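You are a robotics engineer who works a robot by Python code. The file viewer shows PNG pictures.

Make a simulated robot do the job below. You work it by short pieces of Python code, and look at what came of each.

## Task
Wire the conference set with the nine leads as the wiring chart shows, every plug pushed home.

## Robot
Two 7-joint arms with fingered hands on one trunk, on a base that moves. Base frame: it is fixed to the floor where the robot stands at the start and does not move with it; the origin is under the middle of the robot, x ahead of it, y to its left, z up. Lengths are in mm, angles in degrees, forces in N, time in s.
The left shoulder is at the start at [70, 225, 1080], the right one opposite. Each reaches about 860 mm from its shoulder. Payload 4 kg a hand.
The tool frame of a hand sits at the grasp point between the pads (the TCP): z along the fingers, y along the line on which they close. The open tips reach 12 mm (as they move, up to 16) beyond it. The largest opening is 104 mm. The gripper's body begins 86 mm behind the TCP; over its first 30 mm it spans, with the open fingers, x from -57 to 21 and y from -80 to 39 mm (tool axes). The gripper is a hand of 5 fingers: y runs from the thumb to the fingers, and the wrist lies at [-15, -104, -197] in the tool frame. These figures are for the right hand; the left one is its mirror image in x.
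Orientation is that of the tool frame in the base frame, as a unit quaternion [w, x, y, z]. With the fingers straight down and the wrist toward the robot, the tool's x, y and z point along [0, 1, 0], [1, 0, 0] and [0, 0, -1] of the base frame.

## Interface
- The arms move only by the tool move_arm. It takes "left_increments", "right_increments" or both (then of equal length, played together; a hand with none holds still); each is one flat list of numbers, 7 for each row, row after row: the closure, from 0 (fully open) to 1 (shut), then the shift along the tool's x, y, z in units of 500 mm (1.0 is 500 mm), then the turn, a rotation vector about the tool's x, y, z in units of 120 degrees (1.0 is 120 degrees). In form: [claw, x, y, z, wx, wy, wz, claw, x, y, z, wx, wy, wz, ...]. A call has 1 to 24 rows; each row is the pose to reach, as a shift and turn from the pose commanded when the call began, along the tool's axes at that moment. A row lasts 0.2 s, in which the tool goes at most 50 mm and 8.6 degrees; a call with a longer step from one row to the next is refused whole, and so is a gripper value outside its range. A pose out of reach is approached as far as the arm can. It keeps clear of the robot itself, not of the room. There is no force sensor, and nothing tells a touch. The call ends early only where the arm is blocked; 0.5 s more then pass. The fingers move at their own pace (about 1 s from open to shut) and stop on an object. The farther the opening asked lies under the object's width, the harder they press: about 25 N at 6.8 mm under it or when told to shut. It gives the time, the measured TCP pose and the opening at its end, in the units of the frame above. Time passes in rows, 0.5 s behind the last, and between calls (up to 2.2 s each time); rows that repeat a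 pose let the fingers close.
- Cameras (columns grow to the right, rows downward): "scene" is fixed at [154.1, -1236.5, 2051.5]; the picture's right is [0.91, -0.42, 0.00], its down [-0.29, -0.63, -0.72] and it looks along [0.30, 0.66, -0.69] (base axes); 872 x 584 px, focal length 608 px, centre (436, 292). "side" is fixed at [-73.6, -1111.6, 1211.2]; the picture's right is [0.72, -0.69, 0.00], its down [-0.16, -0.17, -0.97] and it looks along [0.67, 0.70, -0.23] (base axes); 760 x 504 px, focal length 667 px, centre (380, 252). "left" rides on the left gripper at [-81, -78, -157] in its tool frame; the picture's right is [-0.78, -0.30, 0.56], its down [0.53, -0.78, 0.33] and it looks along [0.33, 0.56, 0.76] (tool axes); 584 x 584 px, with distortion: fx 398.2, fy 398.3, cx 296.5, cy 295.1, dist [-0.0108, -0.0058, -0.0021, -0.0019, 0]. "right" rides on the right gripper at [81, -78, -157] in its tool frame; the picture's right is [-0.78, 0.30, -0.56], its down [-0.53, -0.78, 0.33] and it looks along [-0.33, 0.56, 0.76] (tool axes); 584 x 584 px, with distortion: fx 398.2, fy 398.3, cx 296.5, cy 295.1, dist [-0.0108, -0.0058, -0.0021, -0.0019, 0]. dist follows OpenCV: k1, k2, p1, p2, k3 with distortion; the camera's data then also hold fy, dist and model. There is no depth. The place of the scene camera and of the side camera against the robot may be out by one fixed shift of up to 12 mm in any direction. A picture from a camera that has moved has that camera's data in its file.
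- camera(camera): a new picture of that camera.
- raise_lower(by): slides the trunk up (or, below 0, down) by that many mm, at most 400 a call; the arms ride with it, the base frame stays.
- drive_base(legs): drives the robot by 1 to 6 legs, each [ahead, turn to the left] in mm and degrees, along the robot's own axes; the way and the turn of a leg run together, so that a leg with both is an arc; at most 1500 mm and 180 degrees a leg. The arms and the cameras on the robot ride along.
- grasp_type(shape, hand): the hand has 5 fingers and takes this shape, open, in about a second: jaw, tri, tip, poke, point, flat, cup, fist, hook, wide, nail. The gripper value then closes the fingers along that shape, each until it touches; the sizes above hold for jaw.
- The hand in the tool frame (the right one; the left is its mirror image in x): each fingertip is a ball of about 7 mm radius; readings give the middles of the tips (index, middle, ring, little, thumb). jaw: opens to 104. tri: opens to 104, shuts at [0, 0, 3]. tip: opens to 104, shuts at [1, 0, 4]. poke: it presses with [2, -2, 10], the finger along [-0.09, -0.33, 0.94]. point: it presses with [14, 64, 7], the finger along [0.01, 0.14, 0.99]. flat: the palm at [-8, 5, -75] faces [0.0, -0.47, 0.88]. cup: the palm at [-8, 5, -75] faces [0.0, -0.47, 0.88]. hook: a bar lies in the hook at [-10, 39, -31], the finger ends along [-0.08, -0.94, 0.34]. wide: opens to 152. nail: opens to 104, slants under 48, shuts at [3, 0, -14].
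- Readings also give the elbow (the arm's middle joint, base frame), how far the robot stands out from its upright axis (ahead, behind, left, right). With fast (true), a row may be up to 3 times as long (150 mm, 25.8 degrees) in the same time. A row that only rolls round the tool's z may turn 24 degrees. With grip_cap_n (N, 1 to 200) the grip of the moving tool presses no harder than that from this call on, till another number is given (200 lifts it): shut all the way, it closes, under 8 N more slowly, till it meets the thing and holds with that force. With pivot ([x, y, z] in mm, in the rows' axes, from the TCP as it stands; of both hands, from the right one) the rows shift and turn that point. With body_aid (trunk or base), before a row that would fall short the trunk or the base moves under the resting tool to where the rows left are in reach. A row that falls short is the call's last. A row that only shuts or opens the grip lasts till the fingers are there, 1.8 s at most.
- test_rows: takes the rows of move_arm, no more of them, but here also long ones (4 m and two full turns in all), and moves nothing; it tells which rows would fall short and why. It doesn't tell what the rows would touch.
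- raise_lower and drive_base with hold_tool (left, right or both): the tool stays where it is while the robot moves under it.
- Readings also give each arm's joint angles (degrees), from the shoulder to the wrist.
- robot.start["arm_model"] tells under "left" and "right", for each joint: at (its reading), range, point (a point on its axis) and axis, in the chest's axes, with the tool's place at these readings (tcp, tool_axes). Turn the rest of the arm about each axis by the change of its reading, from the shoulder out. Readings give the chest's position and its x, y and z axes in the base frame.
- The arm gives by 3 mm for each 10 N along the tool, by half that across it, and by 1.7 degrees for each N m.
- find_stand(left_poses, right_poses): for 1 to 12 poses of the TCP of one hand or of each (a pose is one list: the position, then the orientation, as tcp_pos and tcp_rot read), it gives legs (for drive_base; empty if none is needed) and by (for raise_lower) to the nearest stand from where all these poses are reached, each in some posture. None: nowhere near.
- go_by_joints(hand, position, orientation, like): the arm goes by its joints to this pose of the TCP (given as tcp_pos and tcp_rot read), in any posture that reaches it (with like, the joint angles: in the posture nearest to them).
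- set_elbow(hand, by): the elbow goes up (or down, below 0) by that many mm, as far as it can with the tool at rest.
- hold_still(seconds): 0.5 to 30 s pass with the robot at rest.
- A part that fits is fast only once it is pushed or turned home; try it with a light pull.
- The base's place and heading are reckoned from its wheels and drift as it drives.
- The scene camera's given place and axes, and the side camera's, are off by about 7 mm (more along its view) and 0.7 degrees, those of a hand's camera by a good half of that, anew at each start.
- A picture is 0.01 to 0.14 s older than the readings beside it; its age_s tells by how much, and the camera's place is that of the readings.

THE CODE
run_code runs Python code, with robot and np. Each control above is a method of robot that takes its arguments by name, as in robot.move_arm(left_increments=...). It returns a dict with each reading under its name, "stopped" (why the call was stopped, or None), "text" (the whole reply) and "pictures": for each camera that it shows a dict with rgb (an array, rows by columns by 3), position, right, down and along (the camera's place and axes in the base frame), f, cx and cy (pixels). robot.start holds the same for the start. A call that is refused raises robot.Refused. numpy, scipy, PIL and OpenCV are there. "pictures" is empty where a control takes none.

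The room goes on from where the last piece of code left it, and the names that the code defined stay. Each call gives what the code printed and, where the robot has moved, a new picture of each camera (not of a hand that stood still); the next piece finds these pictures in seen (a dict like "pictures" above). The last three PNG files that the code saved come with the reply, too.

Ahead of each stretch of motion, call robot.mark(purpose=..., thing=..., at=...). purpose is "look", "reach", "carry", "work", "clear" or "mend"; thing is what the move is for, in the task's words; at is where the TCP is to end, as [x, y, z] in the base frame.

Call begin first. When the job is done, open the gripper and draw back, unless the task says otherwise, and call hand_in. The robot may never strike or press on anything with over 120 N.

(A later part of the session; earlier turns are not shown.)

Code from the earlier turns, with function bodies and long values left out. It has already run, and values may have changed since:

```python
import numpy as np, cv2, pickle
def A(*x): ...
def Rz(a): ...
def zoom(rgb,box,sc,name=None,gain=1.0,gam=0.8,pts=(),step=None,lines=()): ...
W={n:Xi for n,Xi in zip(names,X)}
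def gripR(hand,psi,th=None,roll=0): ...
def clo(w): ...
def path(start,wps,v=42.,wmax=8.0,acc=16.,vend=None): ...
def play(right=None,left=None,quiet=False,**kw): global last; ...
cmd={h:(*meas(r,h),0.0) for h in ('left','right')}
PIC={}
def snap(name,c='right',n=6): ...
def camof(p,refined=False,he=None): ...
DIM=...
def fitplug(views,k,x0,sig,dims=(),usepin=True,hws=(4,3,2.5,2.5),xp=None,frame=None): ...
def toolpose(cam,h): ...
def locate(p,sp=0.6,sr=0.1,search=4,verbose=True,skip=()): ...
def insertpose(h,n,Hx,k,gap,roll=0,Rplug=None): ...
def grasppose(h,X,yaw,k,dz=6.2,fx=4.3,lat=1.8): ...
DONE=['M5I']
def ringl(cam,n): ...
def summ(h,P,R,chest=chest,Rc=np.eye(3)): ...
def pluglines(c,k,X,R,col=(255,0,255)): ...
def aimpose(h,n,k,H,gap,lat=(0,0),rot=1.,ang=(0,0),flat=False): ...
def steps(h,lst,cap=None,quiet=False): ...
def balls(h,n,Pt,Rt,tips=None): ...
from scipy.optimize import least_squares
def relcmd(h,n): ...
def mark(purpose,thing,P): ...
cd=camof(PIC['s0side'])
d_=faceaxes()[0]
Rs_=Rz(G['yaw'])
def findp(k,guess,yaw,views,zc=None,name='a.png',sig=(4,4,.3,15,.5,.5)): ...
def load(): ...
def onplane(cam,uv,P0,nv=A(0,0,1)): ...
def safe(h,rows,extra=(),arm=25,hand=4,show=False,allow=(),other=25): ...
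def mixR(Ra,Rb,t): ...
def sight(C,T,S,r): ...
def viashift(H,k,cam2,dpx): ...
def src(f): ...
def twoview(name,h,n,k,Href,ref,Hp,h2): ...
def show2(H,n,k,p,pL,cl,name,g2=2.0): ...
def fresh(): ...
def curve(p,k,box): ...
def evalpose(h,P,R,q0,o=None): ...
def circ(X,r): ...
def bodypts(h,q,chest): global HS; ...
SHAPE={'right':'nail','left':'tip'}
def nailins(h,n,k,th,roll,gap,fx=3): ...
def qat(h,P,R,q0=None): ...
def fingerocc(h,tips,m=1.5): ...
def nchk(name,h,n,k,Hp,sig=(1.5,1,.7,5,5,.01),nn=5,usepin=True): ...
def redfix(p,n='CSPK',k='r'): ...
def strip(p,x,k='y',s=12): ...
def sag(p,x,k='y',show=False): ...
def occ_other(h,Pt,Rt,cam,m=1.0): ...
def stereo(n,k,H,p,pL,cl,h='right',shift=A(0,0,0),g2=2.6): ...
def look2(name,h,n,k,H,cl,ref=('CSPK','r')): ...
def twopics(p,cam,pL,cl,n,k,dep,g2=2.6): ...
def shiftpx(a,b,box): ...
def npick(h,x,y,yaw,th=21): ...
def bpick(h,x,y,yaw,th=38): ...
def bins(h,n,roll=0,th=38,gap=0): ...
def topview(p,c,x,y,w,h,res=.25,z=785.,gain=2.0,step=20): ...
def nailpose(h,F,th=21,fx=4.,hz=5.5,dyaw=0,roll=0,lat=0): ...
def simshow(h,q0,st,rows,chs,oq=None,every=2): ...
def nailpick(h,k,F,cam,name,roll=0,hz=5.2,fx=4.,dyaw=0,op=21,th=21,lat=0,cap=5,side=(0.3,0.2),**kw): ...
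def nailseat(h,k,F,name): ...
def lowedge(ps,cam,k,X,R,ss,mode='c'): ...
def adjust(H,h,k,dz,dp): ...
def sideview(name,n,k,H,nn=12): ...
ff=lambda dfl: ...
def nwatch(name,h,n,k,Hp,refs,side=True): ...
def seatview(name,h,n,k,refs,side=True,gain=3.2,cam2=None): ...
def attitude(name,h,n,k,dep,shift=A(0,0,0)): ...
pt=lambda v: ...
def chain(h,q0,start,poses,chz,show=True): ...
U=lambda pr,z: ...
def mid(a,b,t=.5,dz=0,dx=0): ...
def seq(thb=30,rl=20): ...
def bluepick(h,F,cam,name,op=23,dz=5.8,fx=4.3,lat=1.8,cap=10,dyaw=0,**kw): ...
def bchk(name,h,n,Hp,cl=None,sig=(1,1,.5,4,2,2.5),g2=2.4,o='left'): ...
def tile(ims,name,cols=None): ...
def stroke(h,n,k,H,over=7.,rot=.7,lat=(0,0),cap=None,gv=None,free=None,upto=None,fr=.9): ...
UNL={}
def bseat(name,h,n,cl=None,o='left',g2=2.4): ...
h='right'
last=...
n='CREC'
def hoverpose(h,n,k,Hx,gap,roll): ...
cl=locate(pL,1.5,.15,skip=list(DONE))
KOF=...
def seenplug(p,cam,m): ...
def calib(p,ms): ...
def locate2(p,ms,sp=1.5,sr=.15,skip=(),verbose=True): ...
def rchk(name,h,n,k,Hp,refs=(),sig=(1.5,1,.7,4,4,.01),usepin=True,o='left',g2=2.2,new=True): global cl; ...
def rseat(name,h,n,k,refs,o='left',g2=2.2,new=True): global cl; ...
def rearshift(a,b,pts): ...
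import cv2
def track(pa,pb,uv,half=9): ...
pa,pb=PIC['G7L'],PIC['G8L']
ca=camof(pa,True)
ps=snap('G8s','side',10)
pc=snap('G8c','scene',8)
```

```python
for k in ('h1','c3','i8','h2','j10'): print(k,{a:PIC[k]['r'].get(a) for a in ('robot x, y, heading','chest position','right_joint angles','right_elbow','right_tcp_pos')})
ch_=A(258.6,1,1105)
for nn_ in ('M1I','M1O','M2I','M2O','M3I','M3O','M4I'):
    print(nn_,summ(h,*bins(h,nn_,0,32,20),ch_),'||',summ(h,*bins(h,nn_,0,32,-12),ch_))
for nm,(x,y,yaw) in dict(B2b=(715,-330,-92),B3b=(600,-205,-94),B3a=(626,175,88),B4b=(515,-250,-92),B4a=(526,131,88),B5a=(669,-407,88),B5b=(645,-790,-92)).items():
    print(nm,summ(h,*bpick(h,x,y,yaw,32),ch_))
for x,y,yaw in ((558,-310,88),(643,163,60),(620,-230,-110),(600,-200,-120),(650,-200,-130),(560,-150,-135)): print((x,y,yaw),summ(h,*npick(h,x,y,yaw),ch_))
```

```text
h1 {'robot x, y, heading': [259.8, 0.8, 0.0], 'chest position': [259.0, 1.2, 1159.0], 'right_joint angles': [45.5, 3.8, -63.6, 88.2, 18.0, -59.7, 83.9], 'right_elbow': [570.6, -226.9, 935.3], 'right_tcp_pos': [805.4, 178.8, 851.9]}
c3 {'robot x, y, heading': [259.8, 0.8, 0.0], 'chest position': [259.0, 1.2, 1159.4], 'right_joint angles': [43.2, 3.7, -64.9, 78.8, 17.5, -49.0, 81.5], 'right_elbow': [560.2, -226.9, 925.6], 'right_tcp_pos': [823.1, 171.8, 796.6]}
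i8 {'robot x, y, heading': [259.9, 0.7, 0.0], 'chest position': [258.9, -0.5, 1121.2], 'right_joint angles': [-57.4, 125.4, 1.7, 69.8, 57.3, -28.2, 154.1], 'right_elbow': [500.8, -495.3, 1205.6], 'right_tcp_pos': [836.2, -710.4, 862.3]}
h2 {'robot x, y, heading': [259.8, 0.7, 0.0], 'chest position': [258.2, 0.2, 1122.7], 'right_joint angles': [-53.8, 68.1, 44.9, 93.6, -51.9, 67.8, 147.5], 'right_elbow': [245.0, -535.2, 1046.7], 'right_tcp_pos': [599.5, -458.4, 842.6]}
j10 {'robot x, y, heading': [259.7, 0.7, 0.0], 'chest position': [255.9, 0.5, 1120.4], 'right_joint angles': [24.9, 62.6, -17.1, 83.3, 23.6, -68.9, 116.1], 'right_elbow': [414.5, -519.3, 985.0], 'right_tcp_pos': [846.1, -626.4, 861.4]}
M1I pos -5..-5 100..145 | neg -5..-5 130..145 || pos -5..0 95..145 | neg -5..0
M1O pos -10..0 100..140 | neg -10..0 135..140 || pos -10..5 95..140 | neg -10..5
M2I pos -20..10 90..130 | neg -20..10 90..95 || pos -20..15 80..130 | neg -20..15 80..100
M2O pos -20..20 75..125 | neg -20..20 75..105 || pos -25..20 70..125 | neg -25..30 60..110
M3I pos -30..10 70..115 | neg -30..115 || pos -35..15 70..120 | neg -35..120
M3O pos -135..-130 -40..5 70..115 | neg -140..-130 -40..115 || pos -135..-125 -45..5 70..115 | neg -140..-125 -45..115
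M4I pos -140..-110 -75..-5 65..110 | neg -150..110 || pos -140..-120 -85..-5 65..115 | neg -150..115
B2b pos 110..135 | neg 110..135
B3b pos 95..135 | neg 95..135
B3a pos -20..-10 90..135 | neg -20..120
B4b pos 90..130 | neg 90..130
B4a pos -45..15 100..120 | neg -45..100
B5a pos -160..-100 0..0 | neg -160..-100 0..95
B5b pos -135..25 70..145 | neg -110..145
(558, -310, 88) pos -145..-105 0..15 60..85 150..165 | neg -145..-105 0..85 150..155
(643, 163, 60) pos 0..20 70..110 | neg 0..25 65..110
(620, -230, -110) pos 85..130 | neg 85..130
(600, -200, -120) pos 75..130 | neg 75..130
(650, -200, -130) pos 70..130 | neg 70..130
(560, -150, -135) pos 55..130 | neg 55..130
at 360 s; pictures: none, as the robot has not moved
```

```python
TH=32.; SHAPE[h]='tip'
def hov(x,y,yaw,dz=38,roll=0): P,R=bpick(h,x,y,yaw,32); return (P+A(0,0,dz),gripR(h,yaw,32,roll))
def mid(x,y,z,yaw,th=24,roll=10): return (A(x,y,z),gripR(h,yaw,th,roll))
def out(nn_,roll=10,yaw=-2): return (W[nn_]+A(-75,0,55),gripR(h,yaw,26,roll))
def leg(nm,pk,nn_,m1=(),m2=(),hr=0):
    return [(nm+' hov',list(m1)+[hov(*pk,roll=hr)]),(nm,[bpick(h,*pk,32)]),(nn_+' hov',[hov(*pk,dz=20,roll=hr)]+list(m2)+[bins(h,nn_,0,32,16)]),(nn_,[bins(h,nn_,0,32,-12)]),(nn_+' out',[out(nn_)])]
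seq=[('CREC out',[(A(800,35,895),gripR(h,-8,21,20))])]
seq+=leg('B2b',(715,-330,-92),'M1I',[mid(760,-150,900,-45,22,15)],[mid(745,-250,850,-45,26,10)],hr=4)
seq+=leg('B5a',(669,-407,88),'M3O',[mid(730,-280,880,40,28,5)],[mid(730,-460,850,40,32,0)])
seq+=leg('B5b',(645,-790,-92),'M4I',[mid(720,-640,900,-45,28,5)],[mid(700,-660,880,-45,30,5)])
seq+=leg('B3b',(600,-205,-94),'M3I',[mid(700,-400,900,-50,24,10)],[mid(600,-460,830,-75,28,8),mid(720,-460,860,-30,30,5)])
seq+=leg('B3a',(615,-140,105),'M2O',[mid(700,-280,900,50,28,5)],[mid(700,-290,870,50,30,3)])
seq+=leg('B4b',(515,-250,-92),'M2I',[mid(650,-300,900,-50,24,10)],[mid(540,-390,830,-70,28,8),mid(700,-330,870,-30,30,5)])
seq+=leg('B4a',(545,-65,115),'M1O',[mid(670,-180,900,55,28,5)],[mid(680,-170,880,55,30,3)])
res=chain(h,last['right_joint angles'],cmd[h],seq,1105)
TH=21.; SHAPE[h]='nail'
```

```text
CREC out  [  94.    3.  -95.   85. -103.  103.    9.] el [ 658. -220. 1124.] err 0 m 12/12 step 6 j2min -1 {'plinth': 6, 'stack': 3}
B2b hov   [  89.   39. -108.   86.  -80.  115.   62.] el [ 598. -415. 1096.] err 0 m 0/0 step 6 j2min 4 {}
B2b       [  85.   35. -109.   80.  -81.  114.   58.] el [ 607. -400. 1074.] err 0 m 0/1 step 4 j2min 35 {}
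M1I hov   [  99.   20. -116.  102. -117.  102.    6.] el [ 643. -317. 1145.] err 0 m 1/13 step 6 j2min 20 {}
M1I       [  98.   18. -116.   96. -118.  100.    2.] el [ 645. -311. 1143.] err 0 m 13/15 step 3 j2min 18 {'mics': 8, 'plinth': 22}
M1I out   [ 104.   28. -108.  110. -107.  101.    2.] el [ 620. -364. 1171.] err 0 m 14/14 step 5 j2min 20 {'mics': 15}
B5a hov   [ 150.  124. -144.  111.  -90.   62. -172.] el [ 254. -503.  943.] err 1 m 0/0 step 27 j2min 30 {}
B5a       [ 136.  115. -147.  110.  -85.   44. -172.] el [ 251. -528. 1000.] err 9 m 0/0 step 6 j2min 115 {}
M3O hov   [ 119.   65. -143.  107. -136.   73.  -22.] el [ 466. -519. 1164.] err 7 m 0/4 step 22 j2min 65 {}
M3O       [ 117.   61. -141.  101. -133.   70.  -22.] el [ 489. -506. 1169.] err 0 m 4/6 step 3 j2min 61 {'mics': 8, 'plinth': 22}
M3O out   [ 132.   74. -140.  109. -120.   77.  -40.] el [ 414. -538. 1160.] err 0 m 6/7 step 7 j2min 63 {'mics': 15}
B5b hov   [  91.   56. -139.   30.  -89.   90.  -14.] el [ 522. -491. 1093.] err 0 m 3/8 step 13 j2min 56 {}
B5b       [  81.   53. -136.   22.  -85.   87.  -16.] el [ 535. -477. 1058.] err 0 m 9/11 step 5 j2min 53 {}
M4I hov   [ 124.   73. -147.   99. -137.   63.  -33.] el [ 428. -536. 1151.] err 0 m 0/0 step 19 j2min 54 {}
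M4I       [ 120.   67. -146.   92. -133.   60.  -33.] el [ 457. -523. 1161.] err 0 m 0/1 step 3 j2min 67 {'mics': 8, 'plinth': 22}
M4I out   [ 137.   81. -144.   99. -120.   71.  -54.] el [ 384. -548. 1141.] err 0 m 1/3 step 8 j2min 69 {'mics': 15}
B3b hov   [ 103.   23. -127.  105.  -54.   93.   83.] el [ 633. -338. 1163.] err 0 m 3/20 step 13 j2min 23 {}
B3b       [  98.   21. -129.  102.  -57.   90.   82.] el [ 640. -330. 1139.] err 0 m 18/18 step 2 j2min 21 {}
M3I hov   [ 121.   55. -147.  111. -131.   75.  -11.] el [ 506. -489. 1192.] err 0 m 0/0 step 9 j2min 22 {}
M3I       [ 118.   52. -145.  105. -129.   72.  -13.] el [ 523. -476. 1192.] err 0 m 1/2 step 3 j2min 52 {'mics': 8, 'plinth': 22}
M3I out   [ 134.   65. -145.  114. -116.   76.  -28.] el [ 447. -518. 1196.] err 0 m 2/2 step 6 j2min 54 {'mics': 15}
B3a hov   [ 114.   73. -147.  141. -151.   23.  -84.] el [ 432. -536. 1134.] err 8 m 0/0 step 6 j2min 66 {}
B3a       [  98.   72. -138.  137. -163.   23.  -78.] el [ 442. -534. 1107.] err 0 m 1/1 step 8 j2min 72 {}
M2O hov   [ 109.   49. -130.  113. -130.   88.   -6.] el [ 549. -462. 1167.] err 0 m 0/17 step 10 j2min 49 {}
M2O       [ 108.   46. -129.  107. -128.   85.   -9.] el [ 561. -451. 1166.] err 0 m 17/18 step 3 j2min 46 {'mics': 8, 'plinth': 22}
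M2O out   [ 118.   58. -126.  117. -116.   87.  -18.] el [ 499. -496. 1182.] err 0 m 18/21 step 5 j2min 48 {'mics': 15}
B4b hov   [  99.   37. -123.  126.  -63.   93.   94.] el [ 602. -407. 1135.] err 0 m 9/18 step 11 j2min 37 {}
B4b       [  94.   35. -126.  122.  -68.   90.   93.] el [ 609. -399. 1113.] err 0 m 19/21 step 3 j2min 35 {}
M2I hov   [ 111.   37. -134.  112. -122.   88.    2.] el [ 587. -411. 1192.] err 0 m 7/13 step 10 j2min 35 {}
M2I       [ 110.   35. -133.  106. -121.   85.   -1.] el [ 594. -401. 1189.] err 0 m 14/14 step 3 j2min 35 {'mics': 8, 'plinth': 22}
M2I out   [ 120.   47. -129.  118. -110.   86.   -8.] el [ 539. -455. 1213.] err 0 m 15/18 step 5 j2min 37 {'mics': 15}
B4a hov   [  97.   62. -133.  144. -161.   30.  -76.] el [ 499. -507. 1112.] err 60 m 0/0 step 9 j2min 48 {}
B4a       [  70.   65. -113.  144. -163.   35.  -86.] el [ 473. -515. 1045.] err 26 m 0/0 step 15 j2min 63 {}
M1O hov   [ 111.   21. -133.  108. -112.   88.    9.] el [ 624. -330. 1207.] err 53 m 0/14 step 15 j2min 21 {}
M1O       [ 110.   20. -133.  101. -112.   86.    5.] el [ 628. -325. 1202.] err 0 m 14/14 step 3 j2min 20 {'mics': 8, 'plinth': 22}
M1O out   [ 119.   32. -127.  114. -102.   86.    2.] el [ 586. -384. 1236.] err 0 m 15/20 step 5 j2min 22 {'mics': 15}
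at 360 s; pictures: none, as the robot has not moved
```

```python
for cz in (1105,1160):
    print('chest',cz); ch_=A(258.6,1,cz)
    for yaw in (90,110):
        for y in (60,-30,-120):
            print(' ',yaw,y,' || '.join(summ(h,*bpick(h,x,y,yaw,32),ch_) for x in (550,600,660)))
    for nn_ in ('M1I','M1O','M2I','M2O'): print(' ',nn_,summ(h,*bins(h,nn_,0,32,16),ch_),'||',summ(h,*bins(h,nn_,0,26,16),ch_))
    print('  B2b',summ(h,*bpick(h,715,-330,-92,32),ch_),'||',summ(h,*bpick(h,715,-330,-92,26),ch_))
```

```text
chest 1105
  90 60  || neg -30..120 || neg -20..125
  90 -30  ||  || neg -20..125
  90 -120  ||  || pos -5..90 | neg -20..115
  110 60 neg -30..130 || pos 15..75 | neg -25..130 || pos 0..100 | neg -20..135
  110 -30  || pos 0..90 | neg -20..120 || pos 5..105 | neg -20..125
  110 -120  || pos -15..-15 25..110 | neg -15..115 || pos 20..115 | neg -15..115
  M1I pos -5..-5 100..145 | neg -5..-5 135..145 || pos 100..145
  M1O pos -10..0 100..140 | neg -10..0 140..140 || pos -10..-5 95..140 | neg -10..-5
  M2I pos -20..10 85..130 | neg -20..10 85..95 || pos -20..0 90..130 | neg -20..0 90..105
  M2O pos -20..20 70..125 | neg -20..20 70..105 || pos -25..5 80..125 | neg -25..5 80..115
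  B2b pos 110..135 | neg 110..135 || pos 110..135 | neg 110..135
chest 1160
  90 60 neg -50..105 || neg -35..115 || neg -25..120
  90 -30  || neg -30..115 || neg -25..120
  90 -120  || pos 10..55 | neg -15..115 || pos 5..70 | neg -20..120
  110 60 neg -35..120 || neg -30..125 || pos -5..85 | neg -20..130
  110 -30 pos -25..-25 5..55 | neg -25..115 || pos -25..-25 10..75 | neg -25..120 || pos 10..95 | neg -20..125
  110 -120 pos -10..0 45..95 | neg -10..120 || pos -15..-5 35..100 | neg -15..120 || pos -20..-10 35..110 | neg -20..120
  M1I pos -10..5 95..140 | neg -10..5 125..140 || pos -10..0 95..140 | neg -10..0
  M1O pos -15..10 90..135 | neg -15..10 125..135 || pos -15..5 90..135 | neg -15..5
  M2I pos -20..25 75..130 | neg -20..30 75..90 || pos -20..15 80..130 | neg -20..15 80..100
  M2O pos -25..25 80..125 | neg -25..100 || pos -25..20 70..125 | neg -25..35 60..110
  B2b pos 105..135 | neg 105..135 || pos 100..135 | neg 100..135
at 360 s; pictures: none, as the robot has not moved
```

```python
for cz in (1105,1160):
    ch_=A(258.6,1,cz); print('chest',cz)
    for nn_,k_ in (('SUPR','y'),('RECP','y'),('RECI','g')):
        for roll in (0,10,20,30,40): print(' ',nn_,roll,summ(h,*nailins(h,nn_,k_,21,roll,25),ch_),'||',summ(h,*nailins(h,nn_,k_,21,roll,-12),ch_))
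    print('  Y2a',summ(h,*npick(h,558,-310,88),ch_),' Ga',summ(h,*npick(h,643,163,60),ch_))
```

```text
chest 1105
  SUPR 0  || 
  SUPR 10 pos 90..110 || 
  SUPR 20 pos 80..140 || pos 65..130 | neg 65..100 130..130
  SUPR 30 pos 65..150 || pos 50..150 | neg 50..70 150..150
  SUPR 40 pos 45..160 | neg 45..45 || pos 30..155 | neg 30..60 155..155
  RECP 0 pos 110..140 || pos 105..135 | neg 105..135
  RECP 10 pos 95..150 || pos 90..150 | neg 90..105 140..150
  RECP 20 pos 80..160 || pos 75..155 | neg 75..80 150..155
  RECP 30 pos 70..155 || pos 60..155 | neg 60..70 155..155
  RECP 40 pos 55..155 || pos 45..150 | neg 45..60
  RECI 0 pos 110..155 || pos 105..155 | neg 105..110 145..155
  RECI 10 pos 95..155 || pos 90..155 | neg 90..90 155..155
  RECI 20 pos 85..155 || pos 80..150 | neg 80..80
  RECI 30 pos 70..150 || pos 65..150 | neg 65..70
  RECI 40 pos 55..150 | neg 55..55 || pos 50..145 | neg 50..65
  Y2a pos -145..-105 0..15 60..85 150..165 | neg -145..-105 0..85 150..155  Ga pos 0..20 70..110 | neg 0..25 65..110
chest 1160
  SUPR 0  || 
  SUPR 10 pos 80..100 | neg 80..80 || 
  SUPR 20 pos 65..130 | neg 65..65 || pos 45..125 | neg 45..90
  SUPR 30 pos 50..145 | neg 50..55 || pos 40..145 | neg 30..70
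  SUPR 40 pos 30..155 | neg 20..45 || pos 30..150 | neg 15..60
  RECP 0 pos 100..135 || pos 95..125 | neg 95..125
  RECP 10 pos 85..145 || pos 80..145 | neg 80..95
  RECP 20 pos 75..155 || pos 65..150 | neg 65..75
  RECP 30 pos 55..155 | neg 55..55 || pos 45..150 | neg 45..70
  RECP 40 pos 40..150 | neg 40..50 || pos 30..150 | neg 20..60
  RECI 0 pos 100..150 || pos 95..150 | neg 95..100
  RECI 10 pos 90..150 || pos 85..150 | neg 85..85
  RECI 20 pos 75..150 || pos 70..150 | neg 70..75
  RECI 30 pos 60..150 | neg 60..60 || pos 55..145 | neg 55..70
  RECI 40 pos 45..145 | neg 45..55 || pos 35..145 | neg 35..65
  Y2a pos -120..-95 -5..30 70..95 145..145 | neg -120..-95 -5..95 145..145  Ga pos -10..20 75..105 | neg -10..105
at 360 s; pictures: none, as the robot has not moved
```

```python
def letgo(n,unl,Pw,Rw_,w=26,first=22,thing=None,hand=-3,back=4):
    P,R,c=cmd[h]; P1=W[n]+Rs_@np.array(unl); o=clo(w)
    rows=[((P+P1)/2,R,c),(P1,R,c),(P1,R,o)]+path((P1,R,o),[(P1-R[:,2]*first+A(-back,0,0),R,o),(Pw,Rw_,o)],v=28,acc=12)
    if not safe(h,rows,hand=hand): return None
    mark('clear',thing or n,Pw); return play(right=rows)
def shape(s):
    global last,TH
    last=robot.grasp_type(shape=s,hand='right'); cmd[h]=(cmd[h][0],cmd[h][1],0.); SHAPE[h]=s; TH={'tip':32.,'nail':21.}[s]
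def seatpic(name,n,refs=(),left=True):
    global cl
    k=KOF[n]; X=W[n]-d_*DIM[k]['L']; p=snap(name,h,5); cam=locate2(p,refs); c=cam.proj(X); bx=(*(c-A(36,30)),*(c+A(36,30))); g=170/np.percentile(p['rgb'][330:430,200:400],98)
    ims=[zoom(p['rgb'],bx,8,None,g),zoom(p['rgb'],bx,8,None,g,lines=pluglines(cam,k,X,Rs_)[:1])]
    if left:
        pL=snap(name+'L','left',6); cl=locate(pL,1.5,.15,skip=list(DONE),verbose=False); c2=cl.proj(X); b2=(*(c2-A(36,30)),*(c2+A(36,30))); ims.append(zoom(pL['rgb'],b2,8,None,2.2,lines=pluglines(cl,k,X,Rs_)[:1]))
    tile(ims,fresh()); return p,cam
r=letgo(n,(-13.8,3.4,-16.5),A(785,-8,905),gripR(h,-10,21,18),w=24,thing='green lead plug in CONTROL RECORD')
if r:
    shape('tip'); p,cam=seatpic('G9',n,['CMIC'])
```

```text
10 rows; err 0.0 margin 9 end 9 step 6 q [  95.    9.  -95.   93. -101.  106.   12.] elbow [ 654. -255. 1132.] {('plinth', 'hand'): 11, ('stack', 'hand'): 5} other None | every row is in reach 
r t363.0 [787.1  -9.4 904.7] err [ 2.1 -1.4 -0.3] [-0.25 -0.26  0.16] w 25.0 q [ 100.    8. -102.   93.  -96.  101.   13.] el [ 650. -252. 1159.] cz 1106.2
  fix [-0.73 -0.93 -0.58  0.09  0.   -0.02] {'RECP': [0.0, -0.0], 'RECI': [-0.0, 0.0], 'M1I': [0.0, -0.0], 'M1O': [0.0, -0.1]}
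at 364 s; pictures: scene, right, side, v1083.png
```

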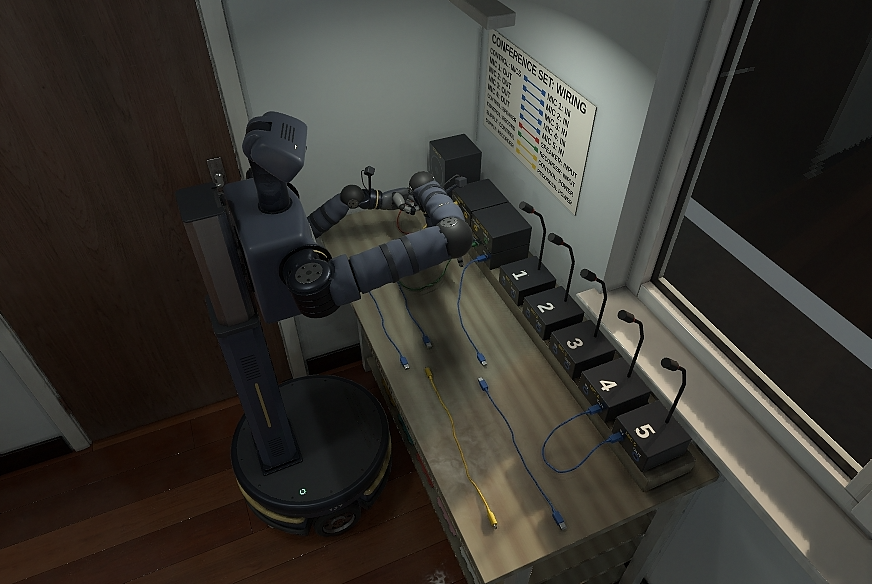

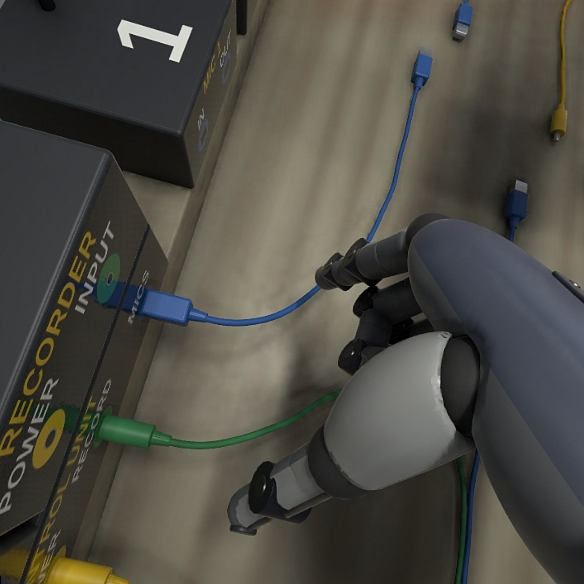

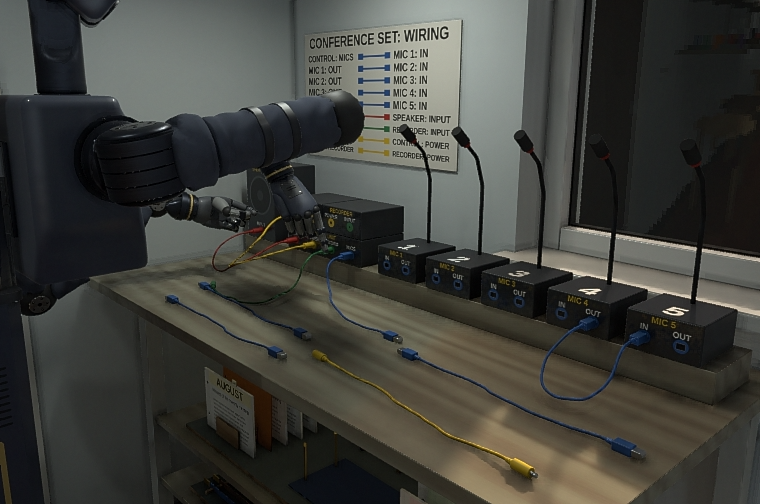

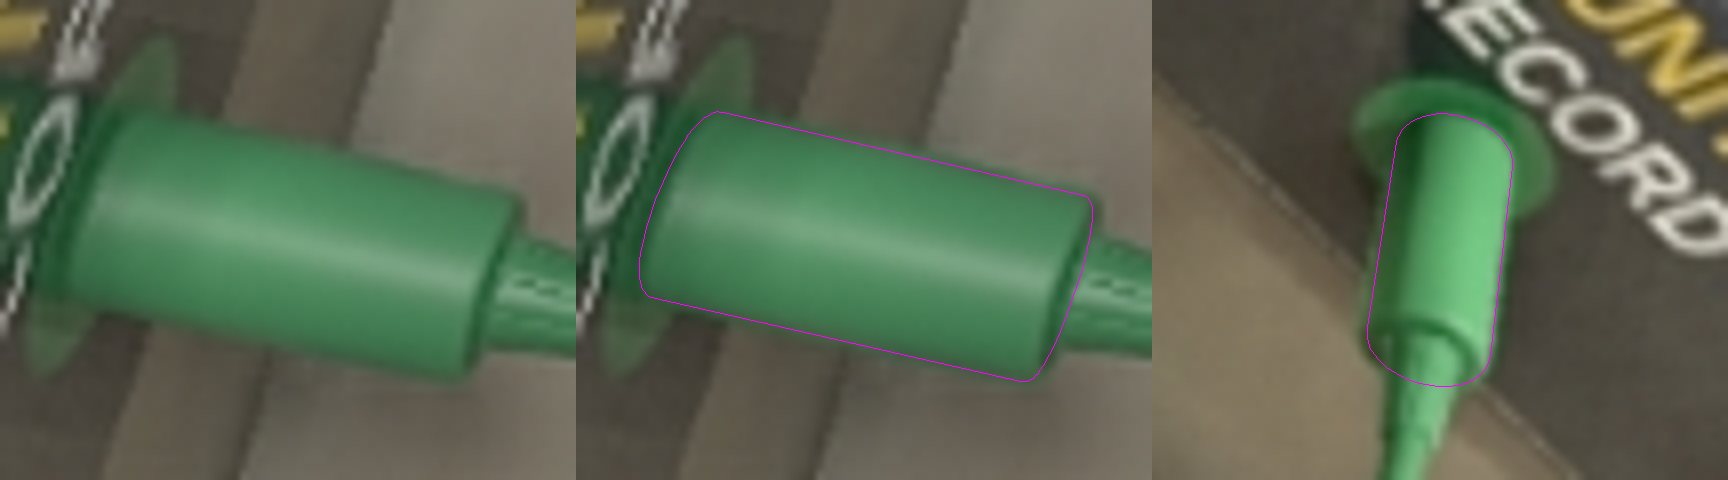

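```python
calib(p,['CREC','CMIC'])
occ=fingerocc(h,np.array(last[h+'_fingertips']))
g0=onplane(cam,A(422,68),A(700,-330,790)); print(g0)
F=findp('b',g0[:2],-100,[(p,cam,occ)],name=None)
def bhover(F,m1=(),dz=34,roll=0,w=30,name='x',thing='blue lead plug',**kw):
    Pg,Rg=grasppose(h,F['X'],F['x'][3],'b',5.5,3.6,1.8); o=clo(w); Ph=Pg+Rz(F['x'][3])@A(-4,0,0)+A(0,0,dz)
    rows=path((cmd[h][0],cmd[h][1],o),[(a,b,o) for a,b in m1]+[(Ph,gripR(h,F['x'][3],TH,roll),o)],v=40)
    if not safe(h,rows,extra=[(Pg,Rg,o)],allow=('table',),**kw): return None
    mark('reach',thing,Ph); r=play(right=rows)
    p=snap(name,h,5); cam=locate2(p,[]); occ=fingerocc(h,np.array(last[h+'_fingertips']))
    return findp('b',F['X'][:2],F['x'][3],[(p,cam,occ)],name=fresh()),cam,p
res=bhover(F,[mid(755,-150,895,-48,22,16)],roll=5,name='C1')
if res: F,cam,p=res
```

```text
seat CREC [-0.03 -0.09  0.  ] mad 0.08
  seat CMIC [ 0.16 -0.67 -0.  ] mad 0.34
[ 707.74 -326.88  790.  ]
plug [ 707.65 -326.43  788.46  -94.66   -0.1    -0.14] sd [0.17 0.42 0.3  0.88 0.49 0.49] mad 0.19
  along 1.0 -> [ 707.6  -326.7   788.42  -94.54   -0.18   -0.26] mad 0.11
14 rows; err 0.0 margin 3 end 4 step 7 q [  91.   39. -111.   88.  -77.  112.   66.] elbow [ 599. -415. 1103.] {('table', 'hand'): 1, ('mics', 'hand'): 28} other None | every row is in reach 
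r t367.3 [ 707.1 -321.2  829.9] err [ 0.7  -2.22  1.9 ] [-0.46 -0.08 -0.01] w 27.7 q [ 100.   34. -125.   87.  -69.  104.   63.] el [ 606. -399. 1142.] cz 1103.5
plug [ 710.04 -325.39  788.5   -93.28   -0.01   -0.01] sd [0.12 0.09 0.3  0.56 0.49 0.5 ] mad 0.04
  along 0.0 -> [ 710.05 -325.38  788.5   -93.25   -0.02   -0.01] mad 0.03
at 367 s; pictures: scene, right, side, v1084.png
```

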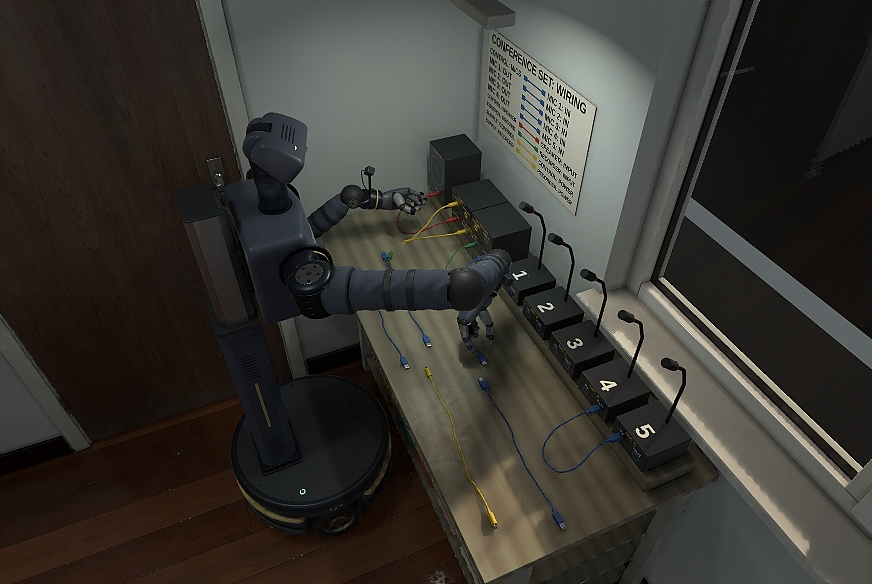

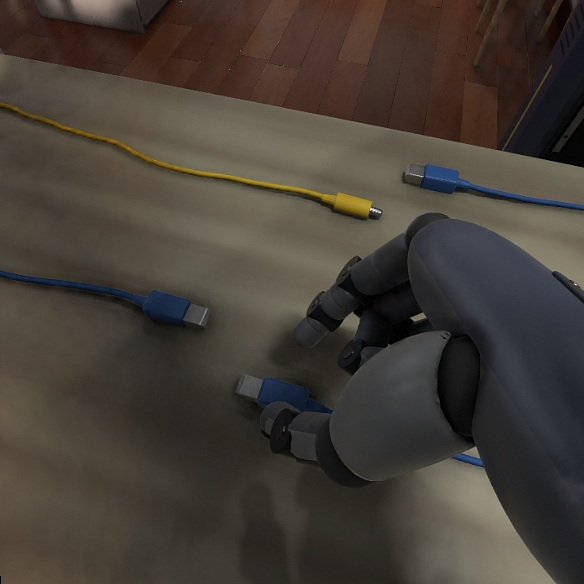

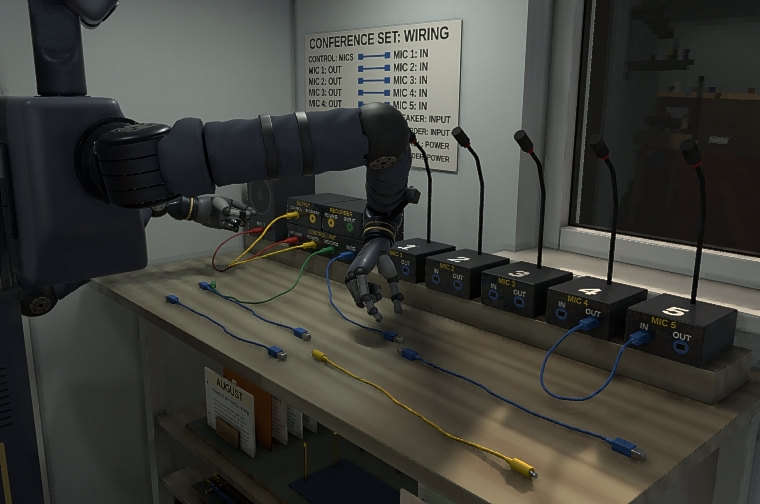

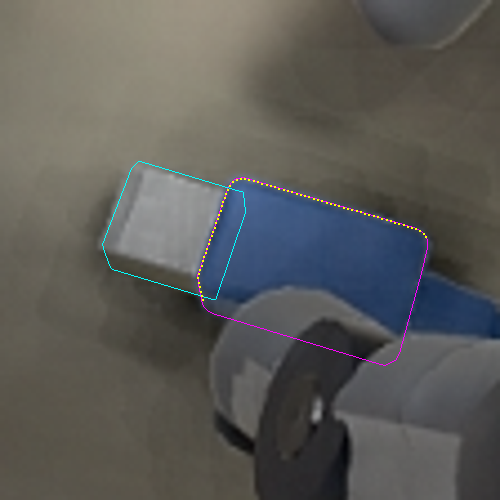

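```python
calib(PIC['G4'],['CMIC'])
def both(k,g,yaw,names):
    out=[]
    for nm in names:
        p_=PIC[nm]; c_=camof(p_,True); o_=fingerocc(h,np.array(p_['r'][h+'_fingertips']))
        import io,contextlib
        with contextlib.redirect_stdout(io.StringIO()): F_=findp(k,g,yaw,[(p_,c_,o_)],name=None)
        out.append(F_); print('  ',nm,F_['x'][:4],'mad %.2f'%F_['mad'])
    return out
for k_,g_,y_ in (('b',A(669,-407),88),('y',A(558,-310),88),('b',A(708,-326),-94)): both(k_,g_,y_,['G9','B18','C1'])
both('b',A(514,-250),-92,['G1','C1'])
F2=fitplug([(p,cam,fingerocc(h,np.array(last[h+'_fingertips'])))],'b',F['x'],(6,6,6,5,.3,.3),usepin=False,hws=(2,1.6,1.6)); print(F2['x'],F2['sd'])
```

```text
seat CMIC [-0.33 -0.21  0.  ] mad 0.03
numpy/_core/fromnumeric.py:3860: RuntimeWarning: Mean of empty slice.
  return _methods._mean(a, axis=axis, dtype=dtype,
numpy/_core/_methods.py:144: RuntimeWarning: invalid value encountered in divide
  ret = ret.dtype.type(ret / rcount)
   G9 [ 670.64 -411.12  788.41   83.38] mad 0.07
   B18 [ 671.34 -408.24  788.43   83.71] mad 0.05
   C1 [ 673.51 -407.17  788.45   86.81] mad 0.04
   G9 [ 558.71 -316.56  788.23   83.32] mad 0.07
   B18 [ 559.52 -316.26  788.27   84.22] mad 0.02
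   C1 [ 561.94 -310.15  788.19   84.56] mad 0.08
   G9 [ 707.6  -326.7   788.42  -94.54] mad 0.11
   B18 [ 707.89 -326.05  788.43  -95.35] mad 0.13
   C1 [ 710.05 -325.38  788.5   -93.25] mad 0.03
   G1 [ 515.2  -249.53  788.28  -91.84] mad 0.11
   C1 [ 519.19 -249.44  788.32  -91.23] mad 0.13
[ 709.98 -325.41  788.27  -93.24   -0.03   -0.01] [0.9  0.37 2.9  0.55 0.3  0.3 ]
at 367 s; pictures: none, as the robot has not moved
```

```python
mark('reach','blue lead plug',grasppose(h,F['X'],F['x'][3],'b')[0])
H=bluepick(h,F,cam,'C2',op=23,dz=4.6,fx=3.8,cap=12)
```

```text
5 rows; err 0.0 margin 10 end 11 step 3 q [  95.   32. -126.   81.  -69.  104.   57.] elbow [ 618. -383. 1115.] {('table', 'hand'): -1, ('mics', 'hand'): 27} other None | every row is in reach 
r t369.8 [ 709.7 -321.1  794.5] err [2.87 0.14 2.85] [-0.16 -0.35  0.06] w 13.1 q [  95.   31. -126.   81.  -70.  104.   57.] el [ 618. -383. 1114.] cz 1103.5
true-target [0.81 1.31 0.4 ] [ 0.5 11.   3.2] [ -0.3 -13.1   2.8] []
in hand [ 4.71  1.03 -4.66  0.63 -0.9  -1.79] sd [0.09 0.21 0.37 0.74 0.88 1.44] mad 0.08 111 tip [29.91  1.31 -5.05]
at 370 s; pictures: scene, right, side, v1085.png
```

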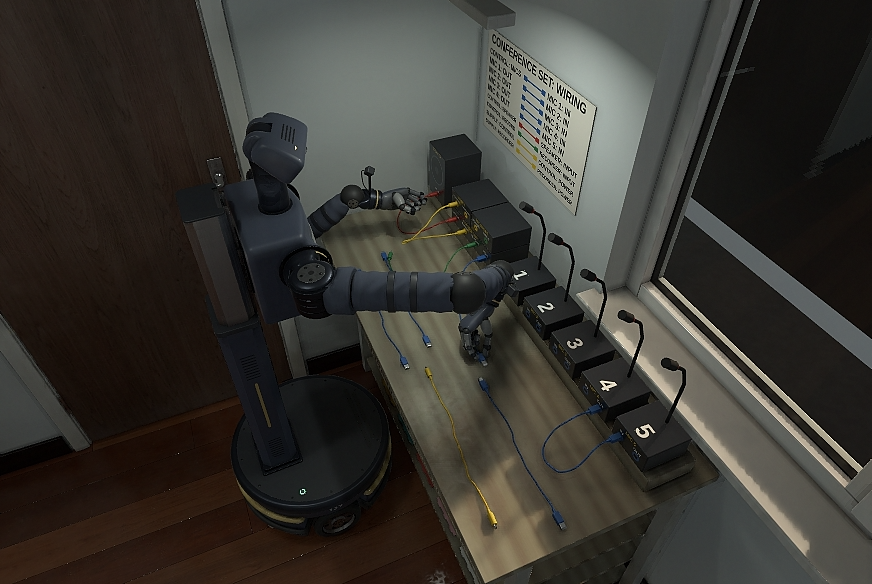

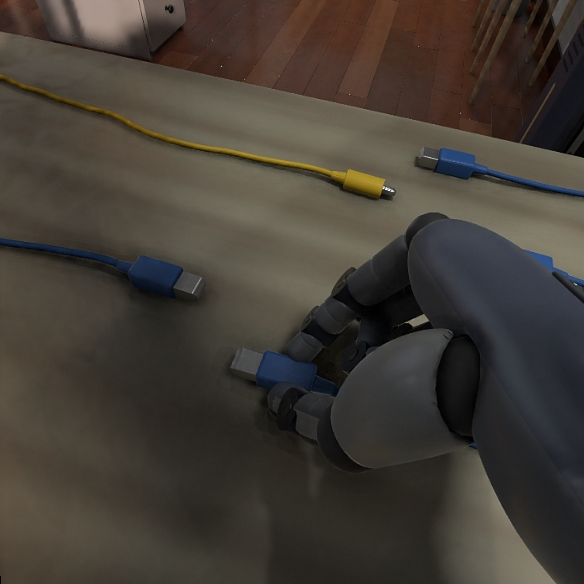

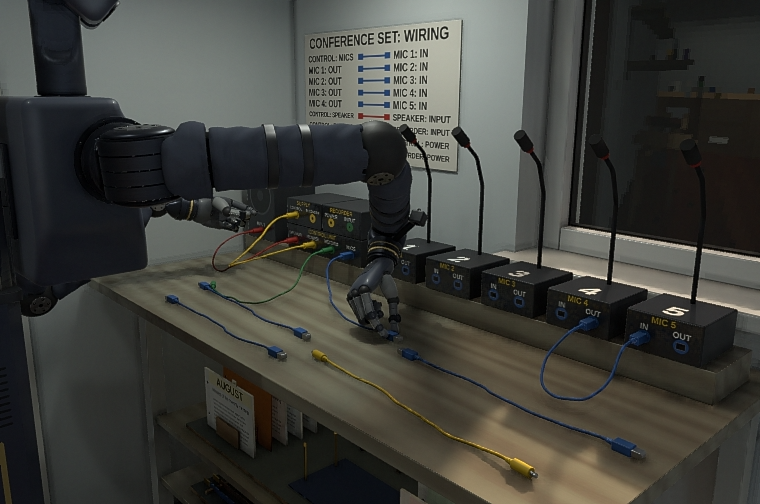

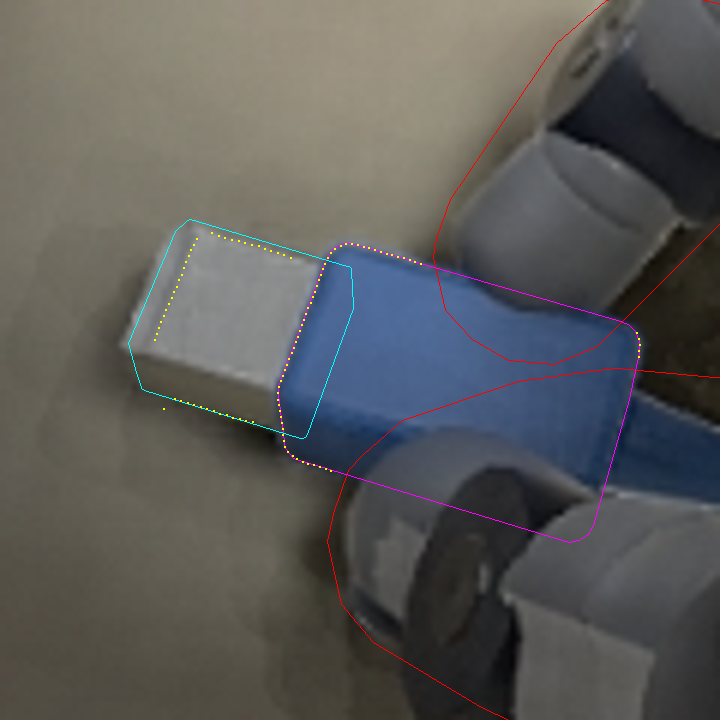

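```python
def bcarry(n,H,wps,name,gap=14,off=A(0,-0.3,1.9),cap=17,cl_=None,**kw):
    Ph,Rh=insertpose(h,n,H['x']+A(1,0,0,0,0,0)-A(0,0,0,0,H['x'][4]*.7,H['x'][5]*.7),'b',gap); Pc=Ph-Rs_@off; P0,R0,_=cmd[h]
    rows=path(cmd[h],[(P0+A(0,0,16),R0,1.)]+[(a,b,1.) for a,b in wps]+[(Pc,Rh,1.)],v=36,acc=10,vend=4)
    if not safe(h,rows,extra=[(Pc+d_*(gap+12),Rh,1.)],allow=('table',),**kw): return None
    mark('carry','blue lead plug to '+NAME[n],Pc); r=play(right=rows,grip_cap_n=cap)
    Hn=bchk(name,h,n,H['x'],cl_); print(last['right_fingertips'][0],last['right_fingertips'][4]); return Hn
NAME={'M1I':'MIC 1 IN','M1O':'MIC 1 OUT','M2I':'MIC 2 IN','M2O':'MIC 2 OUT','M3I':'MIC 3 IN','M3O':'MIC 3 OUT','M4I':'MIC 4 IN','SUPR':'SUPPLY RECORDER','RECP':'RECORDER POWER','RECI':'RECORDER INPUT'}
n='M1I'
H1=bcarry(n,H,[mid(738,-270,842,-58,28,8),mid(785,-178,862,-14,31,3)],'C3',cl_=cl)
```

```text
18 rows; err 0.0 margin 9 end 20 step 6 q [ 107.   15. -127.  102. -109.   93.   11.] elbow [ 641. -292. 1187.] {('table', 'hand'): 5, ('mics', 'hand'): 9, ('plinth', 'hand'): 20} other None | every row is in reach 
r t373.9 [ 827.7 -149.4  861.8] err [ 1.86 -0.1   4.02] [-0.08 -0.24  0.24] w 12.1 q [ 107.   14. -127.  102. -110.   93.   11.] el [ 639. -291. 1191.] cz 1105.4
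in hand [ 5.03  0.78 -4.59  1.46 -0.25 -0.93] sd [0.13 0.24 0.48 0.83 1.41 1.55] mad 0.07 57 tip [30.22  1.42 -4.7 ]
  true-cmd [0.9  0.26 2.32] load [-2.3   0.05 -0.03] ['M1I', 'M1O', 'M2I', 'M2O'] 
  TIP M1I [-13.79   0.78   0.5 ] ang [ 1.03  0.05 -0.39]
[1.3, 12.0, 3.9] [1.4, -11.8, 1.5]
at 374 s; pictures: scene, right, side, v1086.png
```

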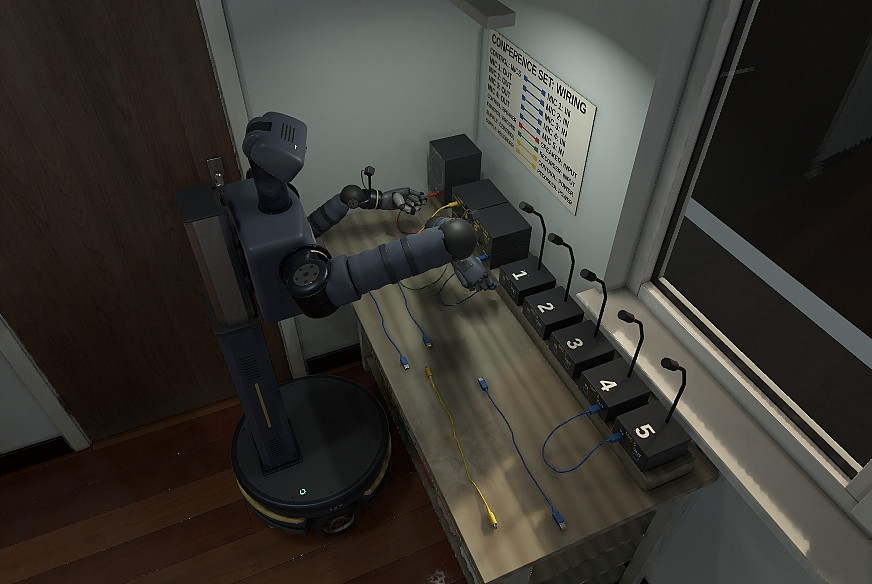

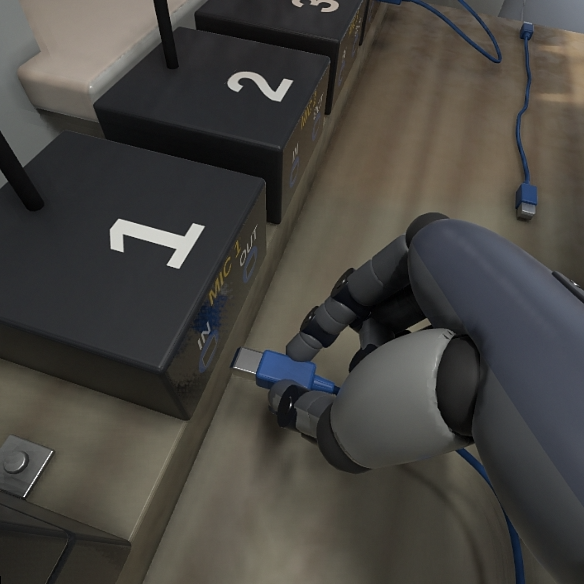

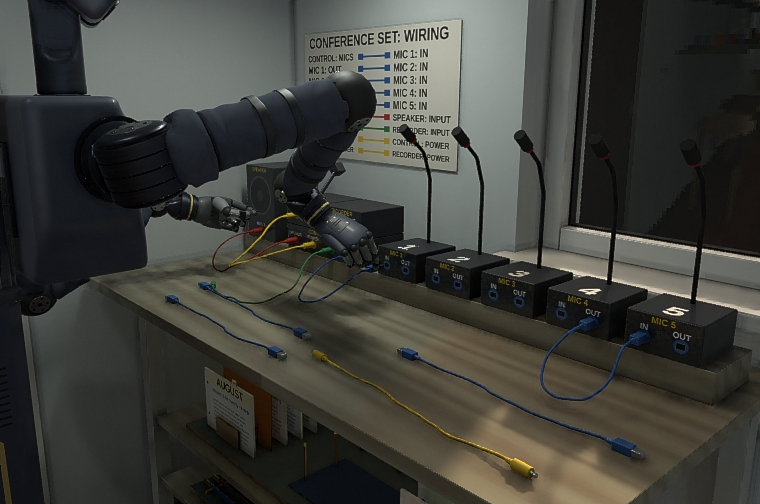

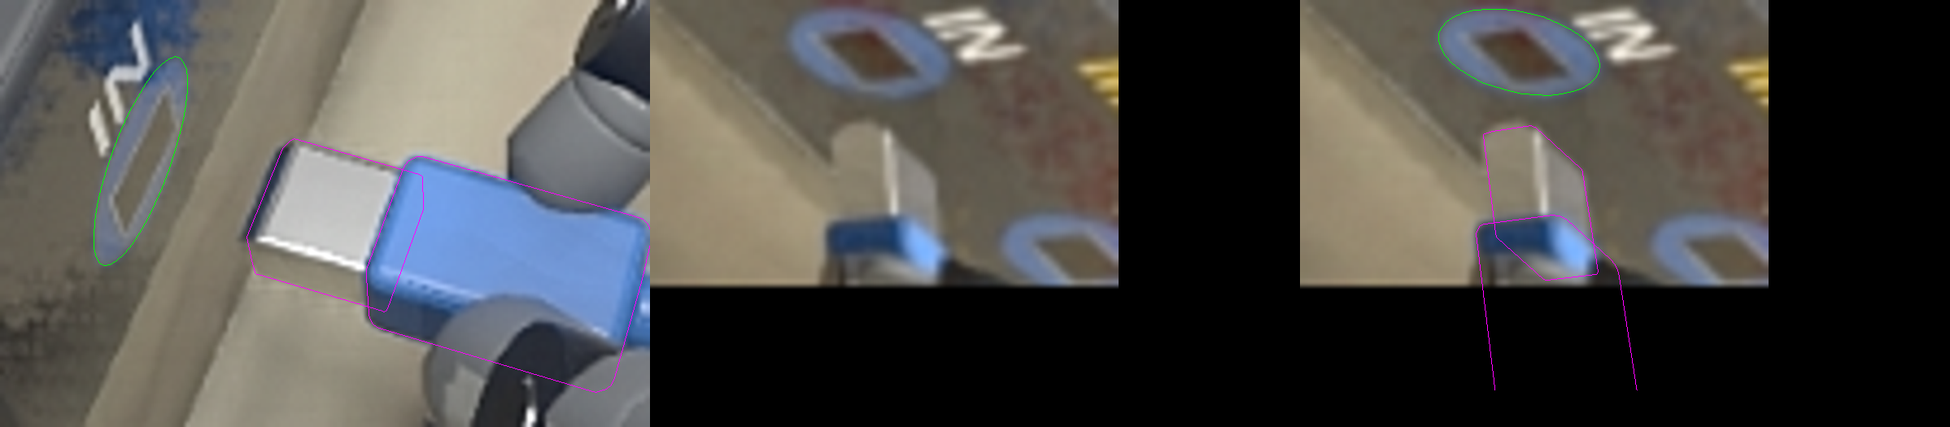

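```python
def bnear(n,H1,name,gap=2.2,rot=.7,lat=(-0.1,-0.3),cl_=None):
    Pa,Ra,_=aimpose(h,n,'b',H1,gap,lat=lat,rot=rot); P0,R0,_=cmd[h]; v=Rs_.T@(Pa-P0)
    rows=[(P0+Rs_@(v*A(.35,.6,.6)),mixR(R0,Ra,.6),1.),(P0+Rs_@(v*A(.75,1,1)),Ra,1.),(Pa,Ra,1.)]
    mark('carry','blue lead plug to '+NAME[n],Pa); play(right=rows)
    Hn=bchk(name,h,n,H1['x'],cl_); print(last['right_fingertips'][0],last['right_fingertips'][4]); return Hn
H2=bnear(n,H1,'C4',cl_=cl)
```

```text
r t374.7 [ 839.1 -150.   860.1] err [1.7  0.13 3.11] [-0.14 -0.16  0.35] w 12.1 q [ 107.   14. -127.   99. -110.   92.    9.] el [ 641. -288. 1187.] cz 1105.4
in hand [ 5.04  0.77 -4.6   1.65  0.07 -0.62] sd [0.13 0.25 0.48 0.86 1.47 1.62] mad 0.04 55 tip [30.23  1.5  -4.56]
  true-cmd [0.61 0.05 2.4 ] load [-2.3   0.05 -0.03] ['M1I', 'M1O'] 
  TIP M1I [-2.47 -0.15 -0.03] ang [ 0.65  0.44 -0.04]
[1.3, 12.0, 3.9] [1.4, -11.8, 1.5]
at 375 s; pictures: scene, right, side, v1087.png
```

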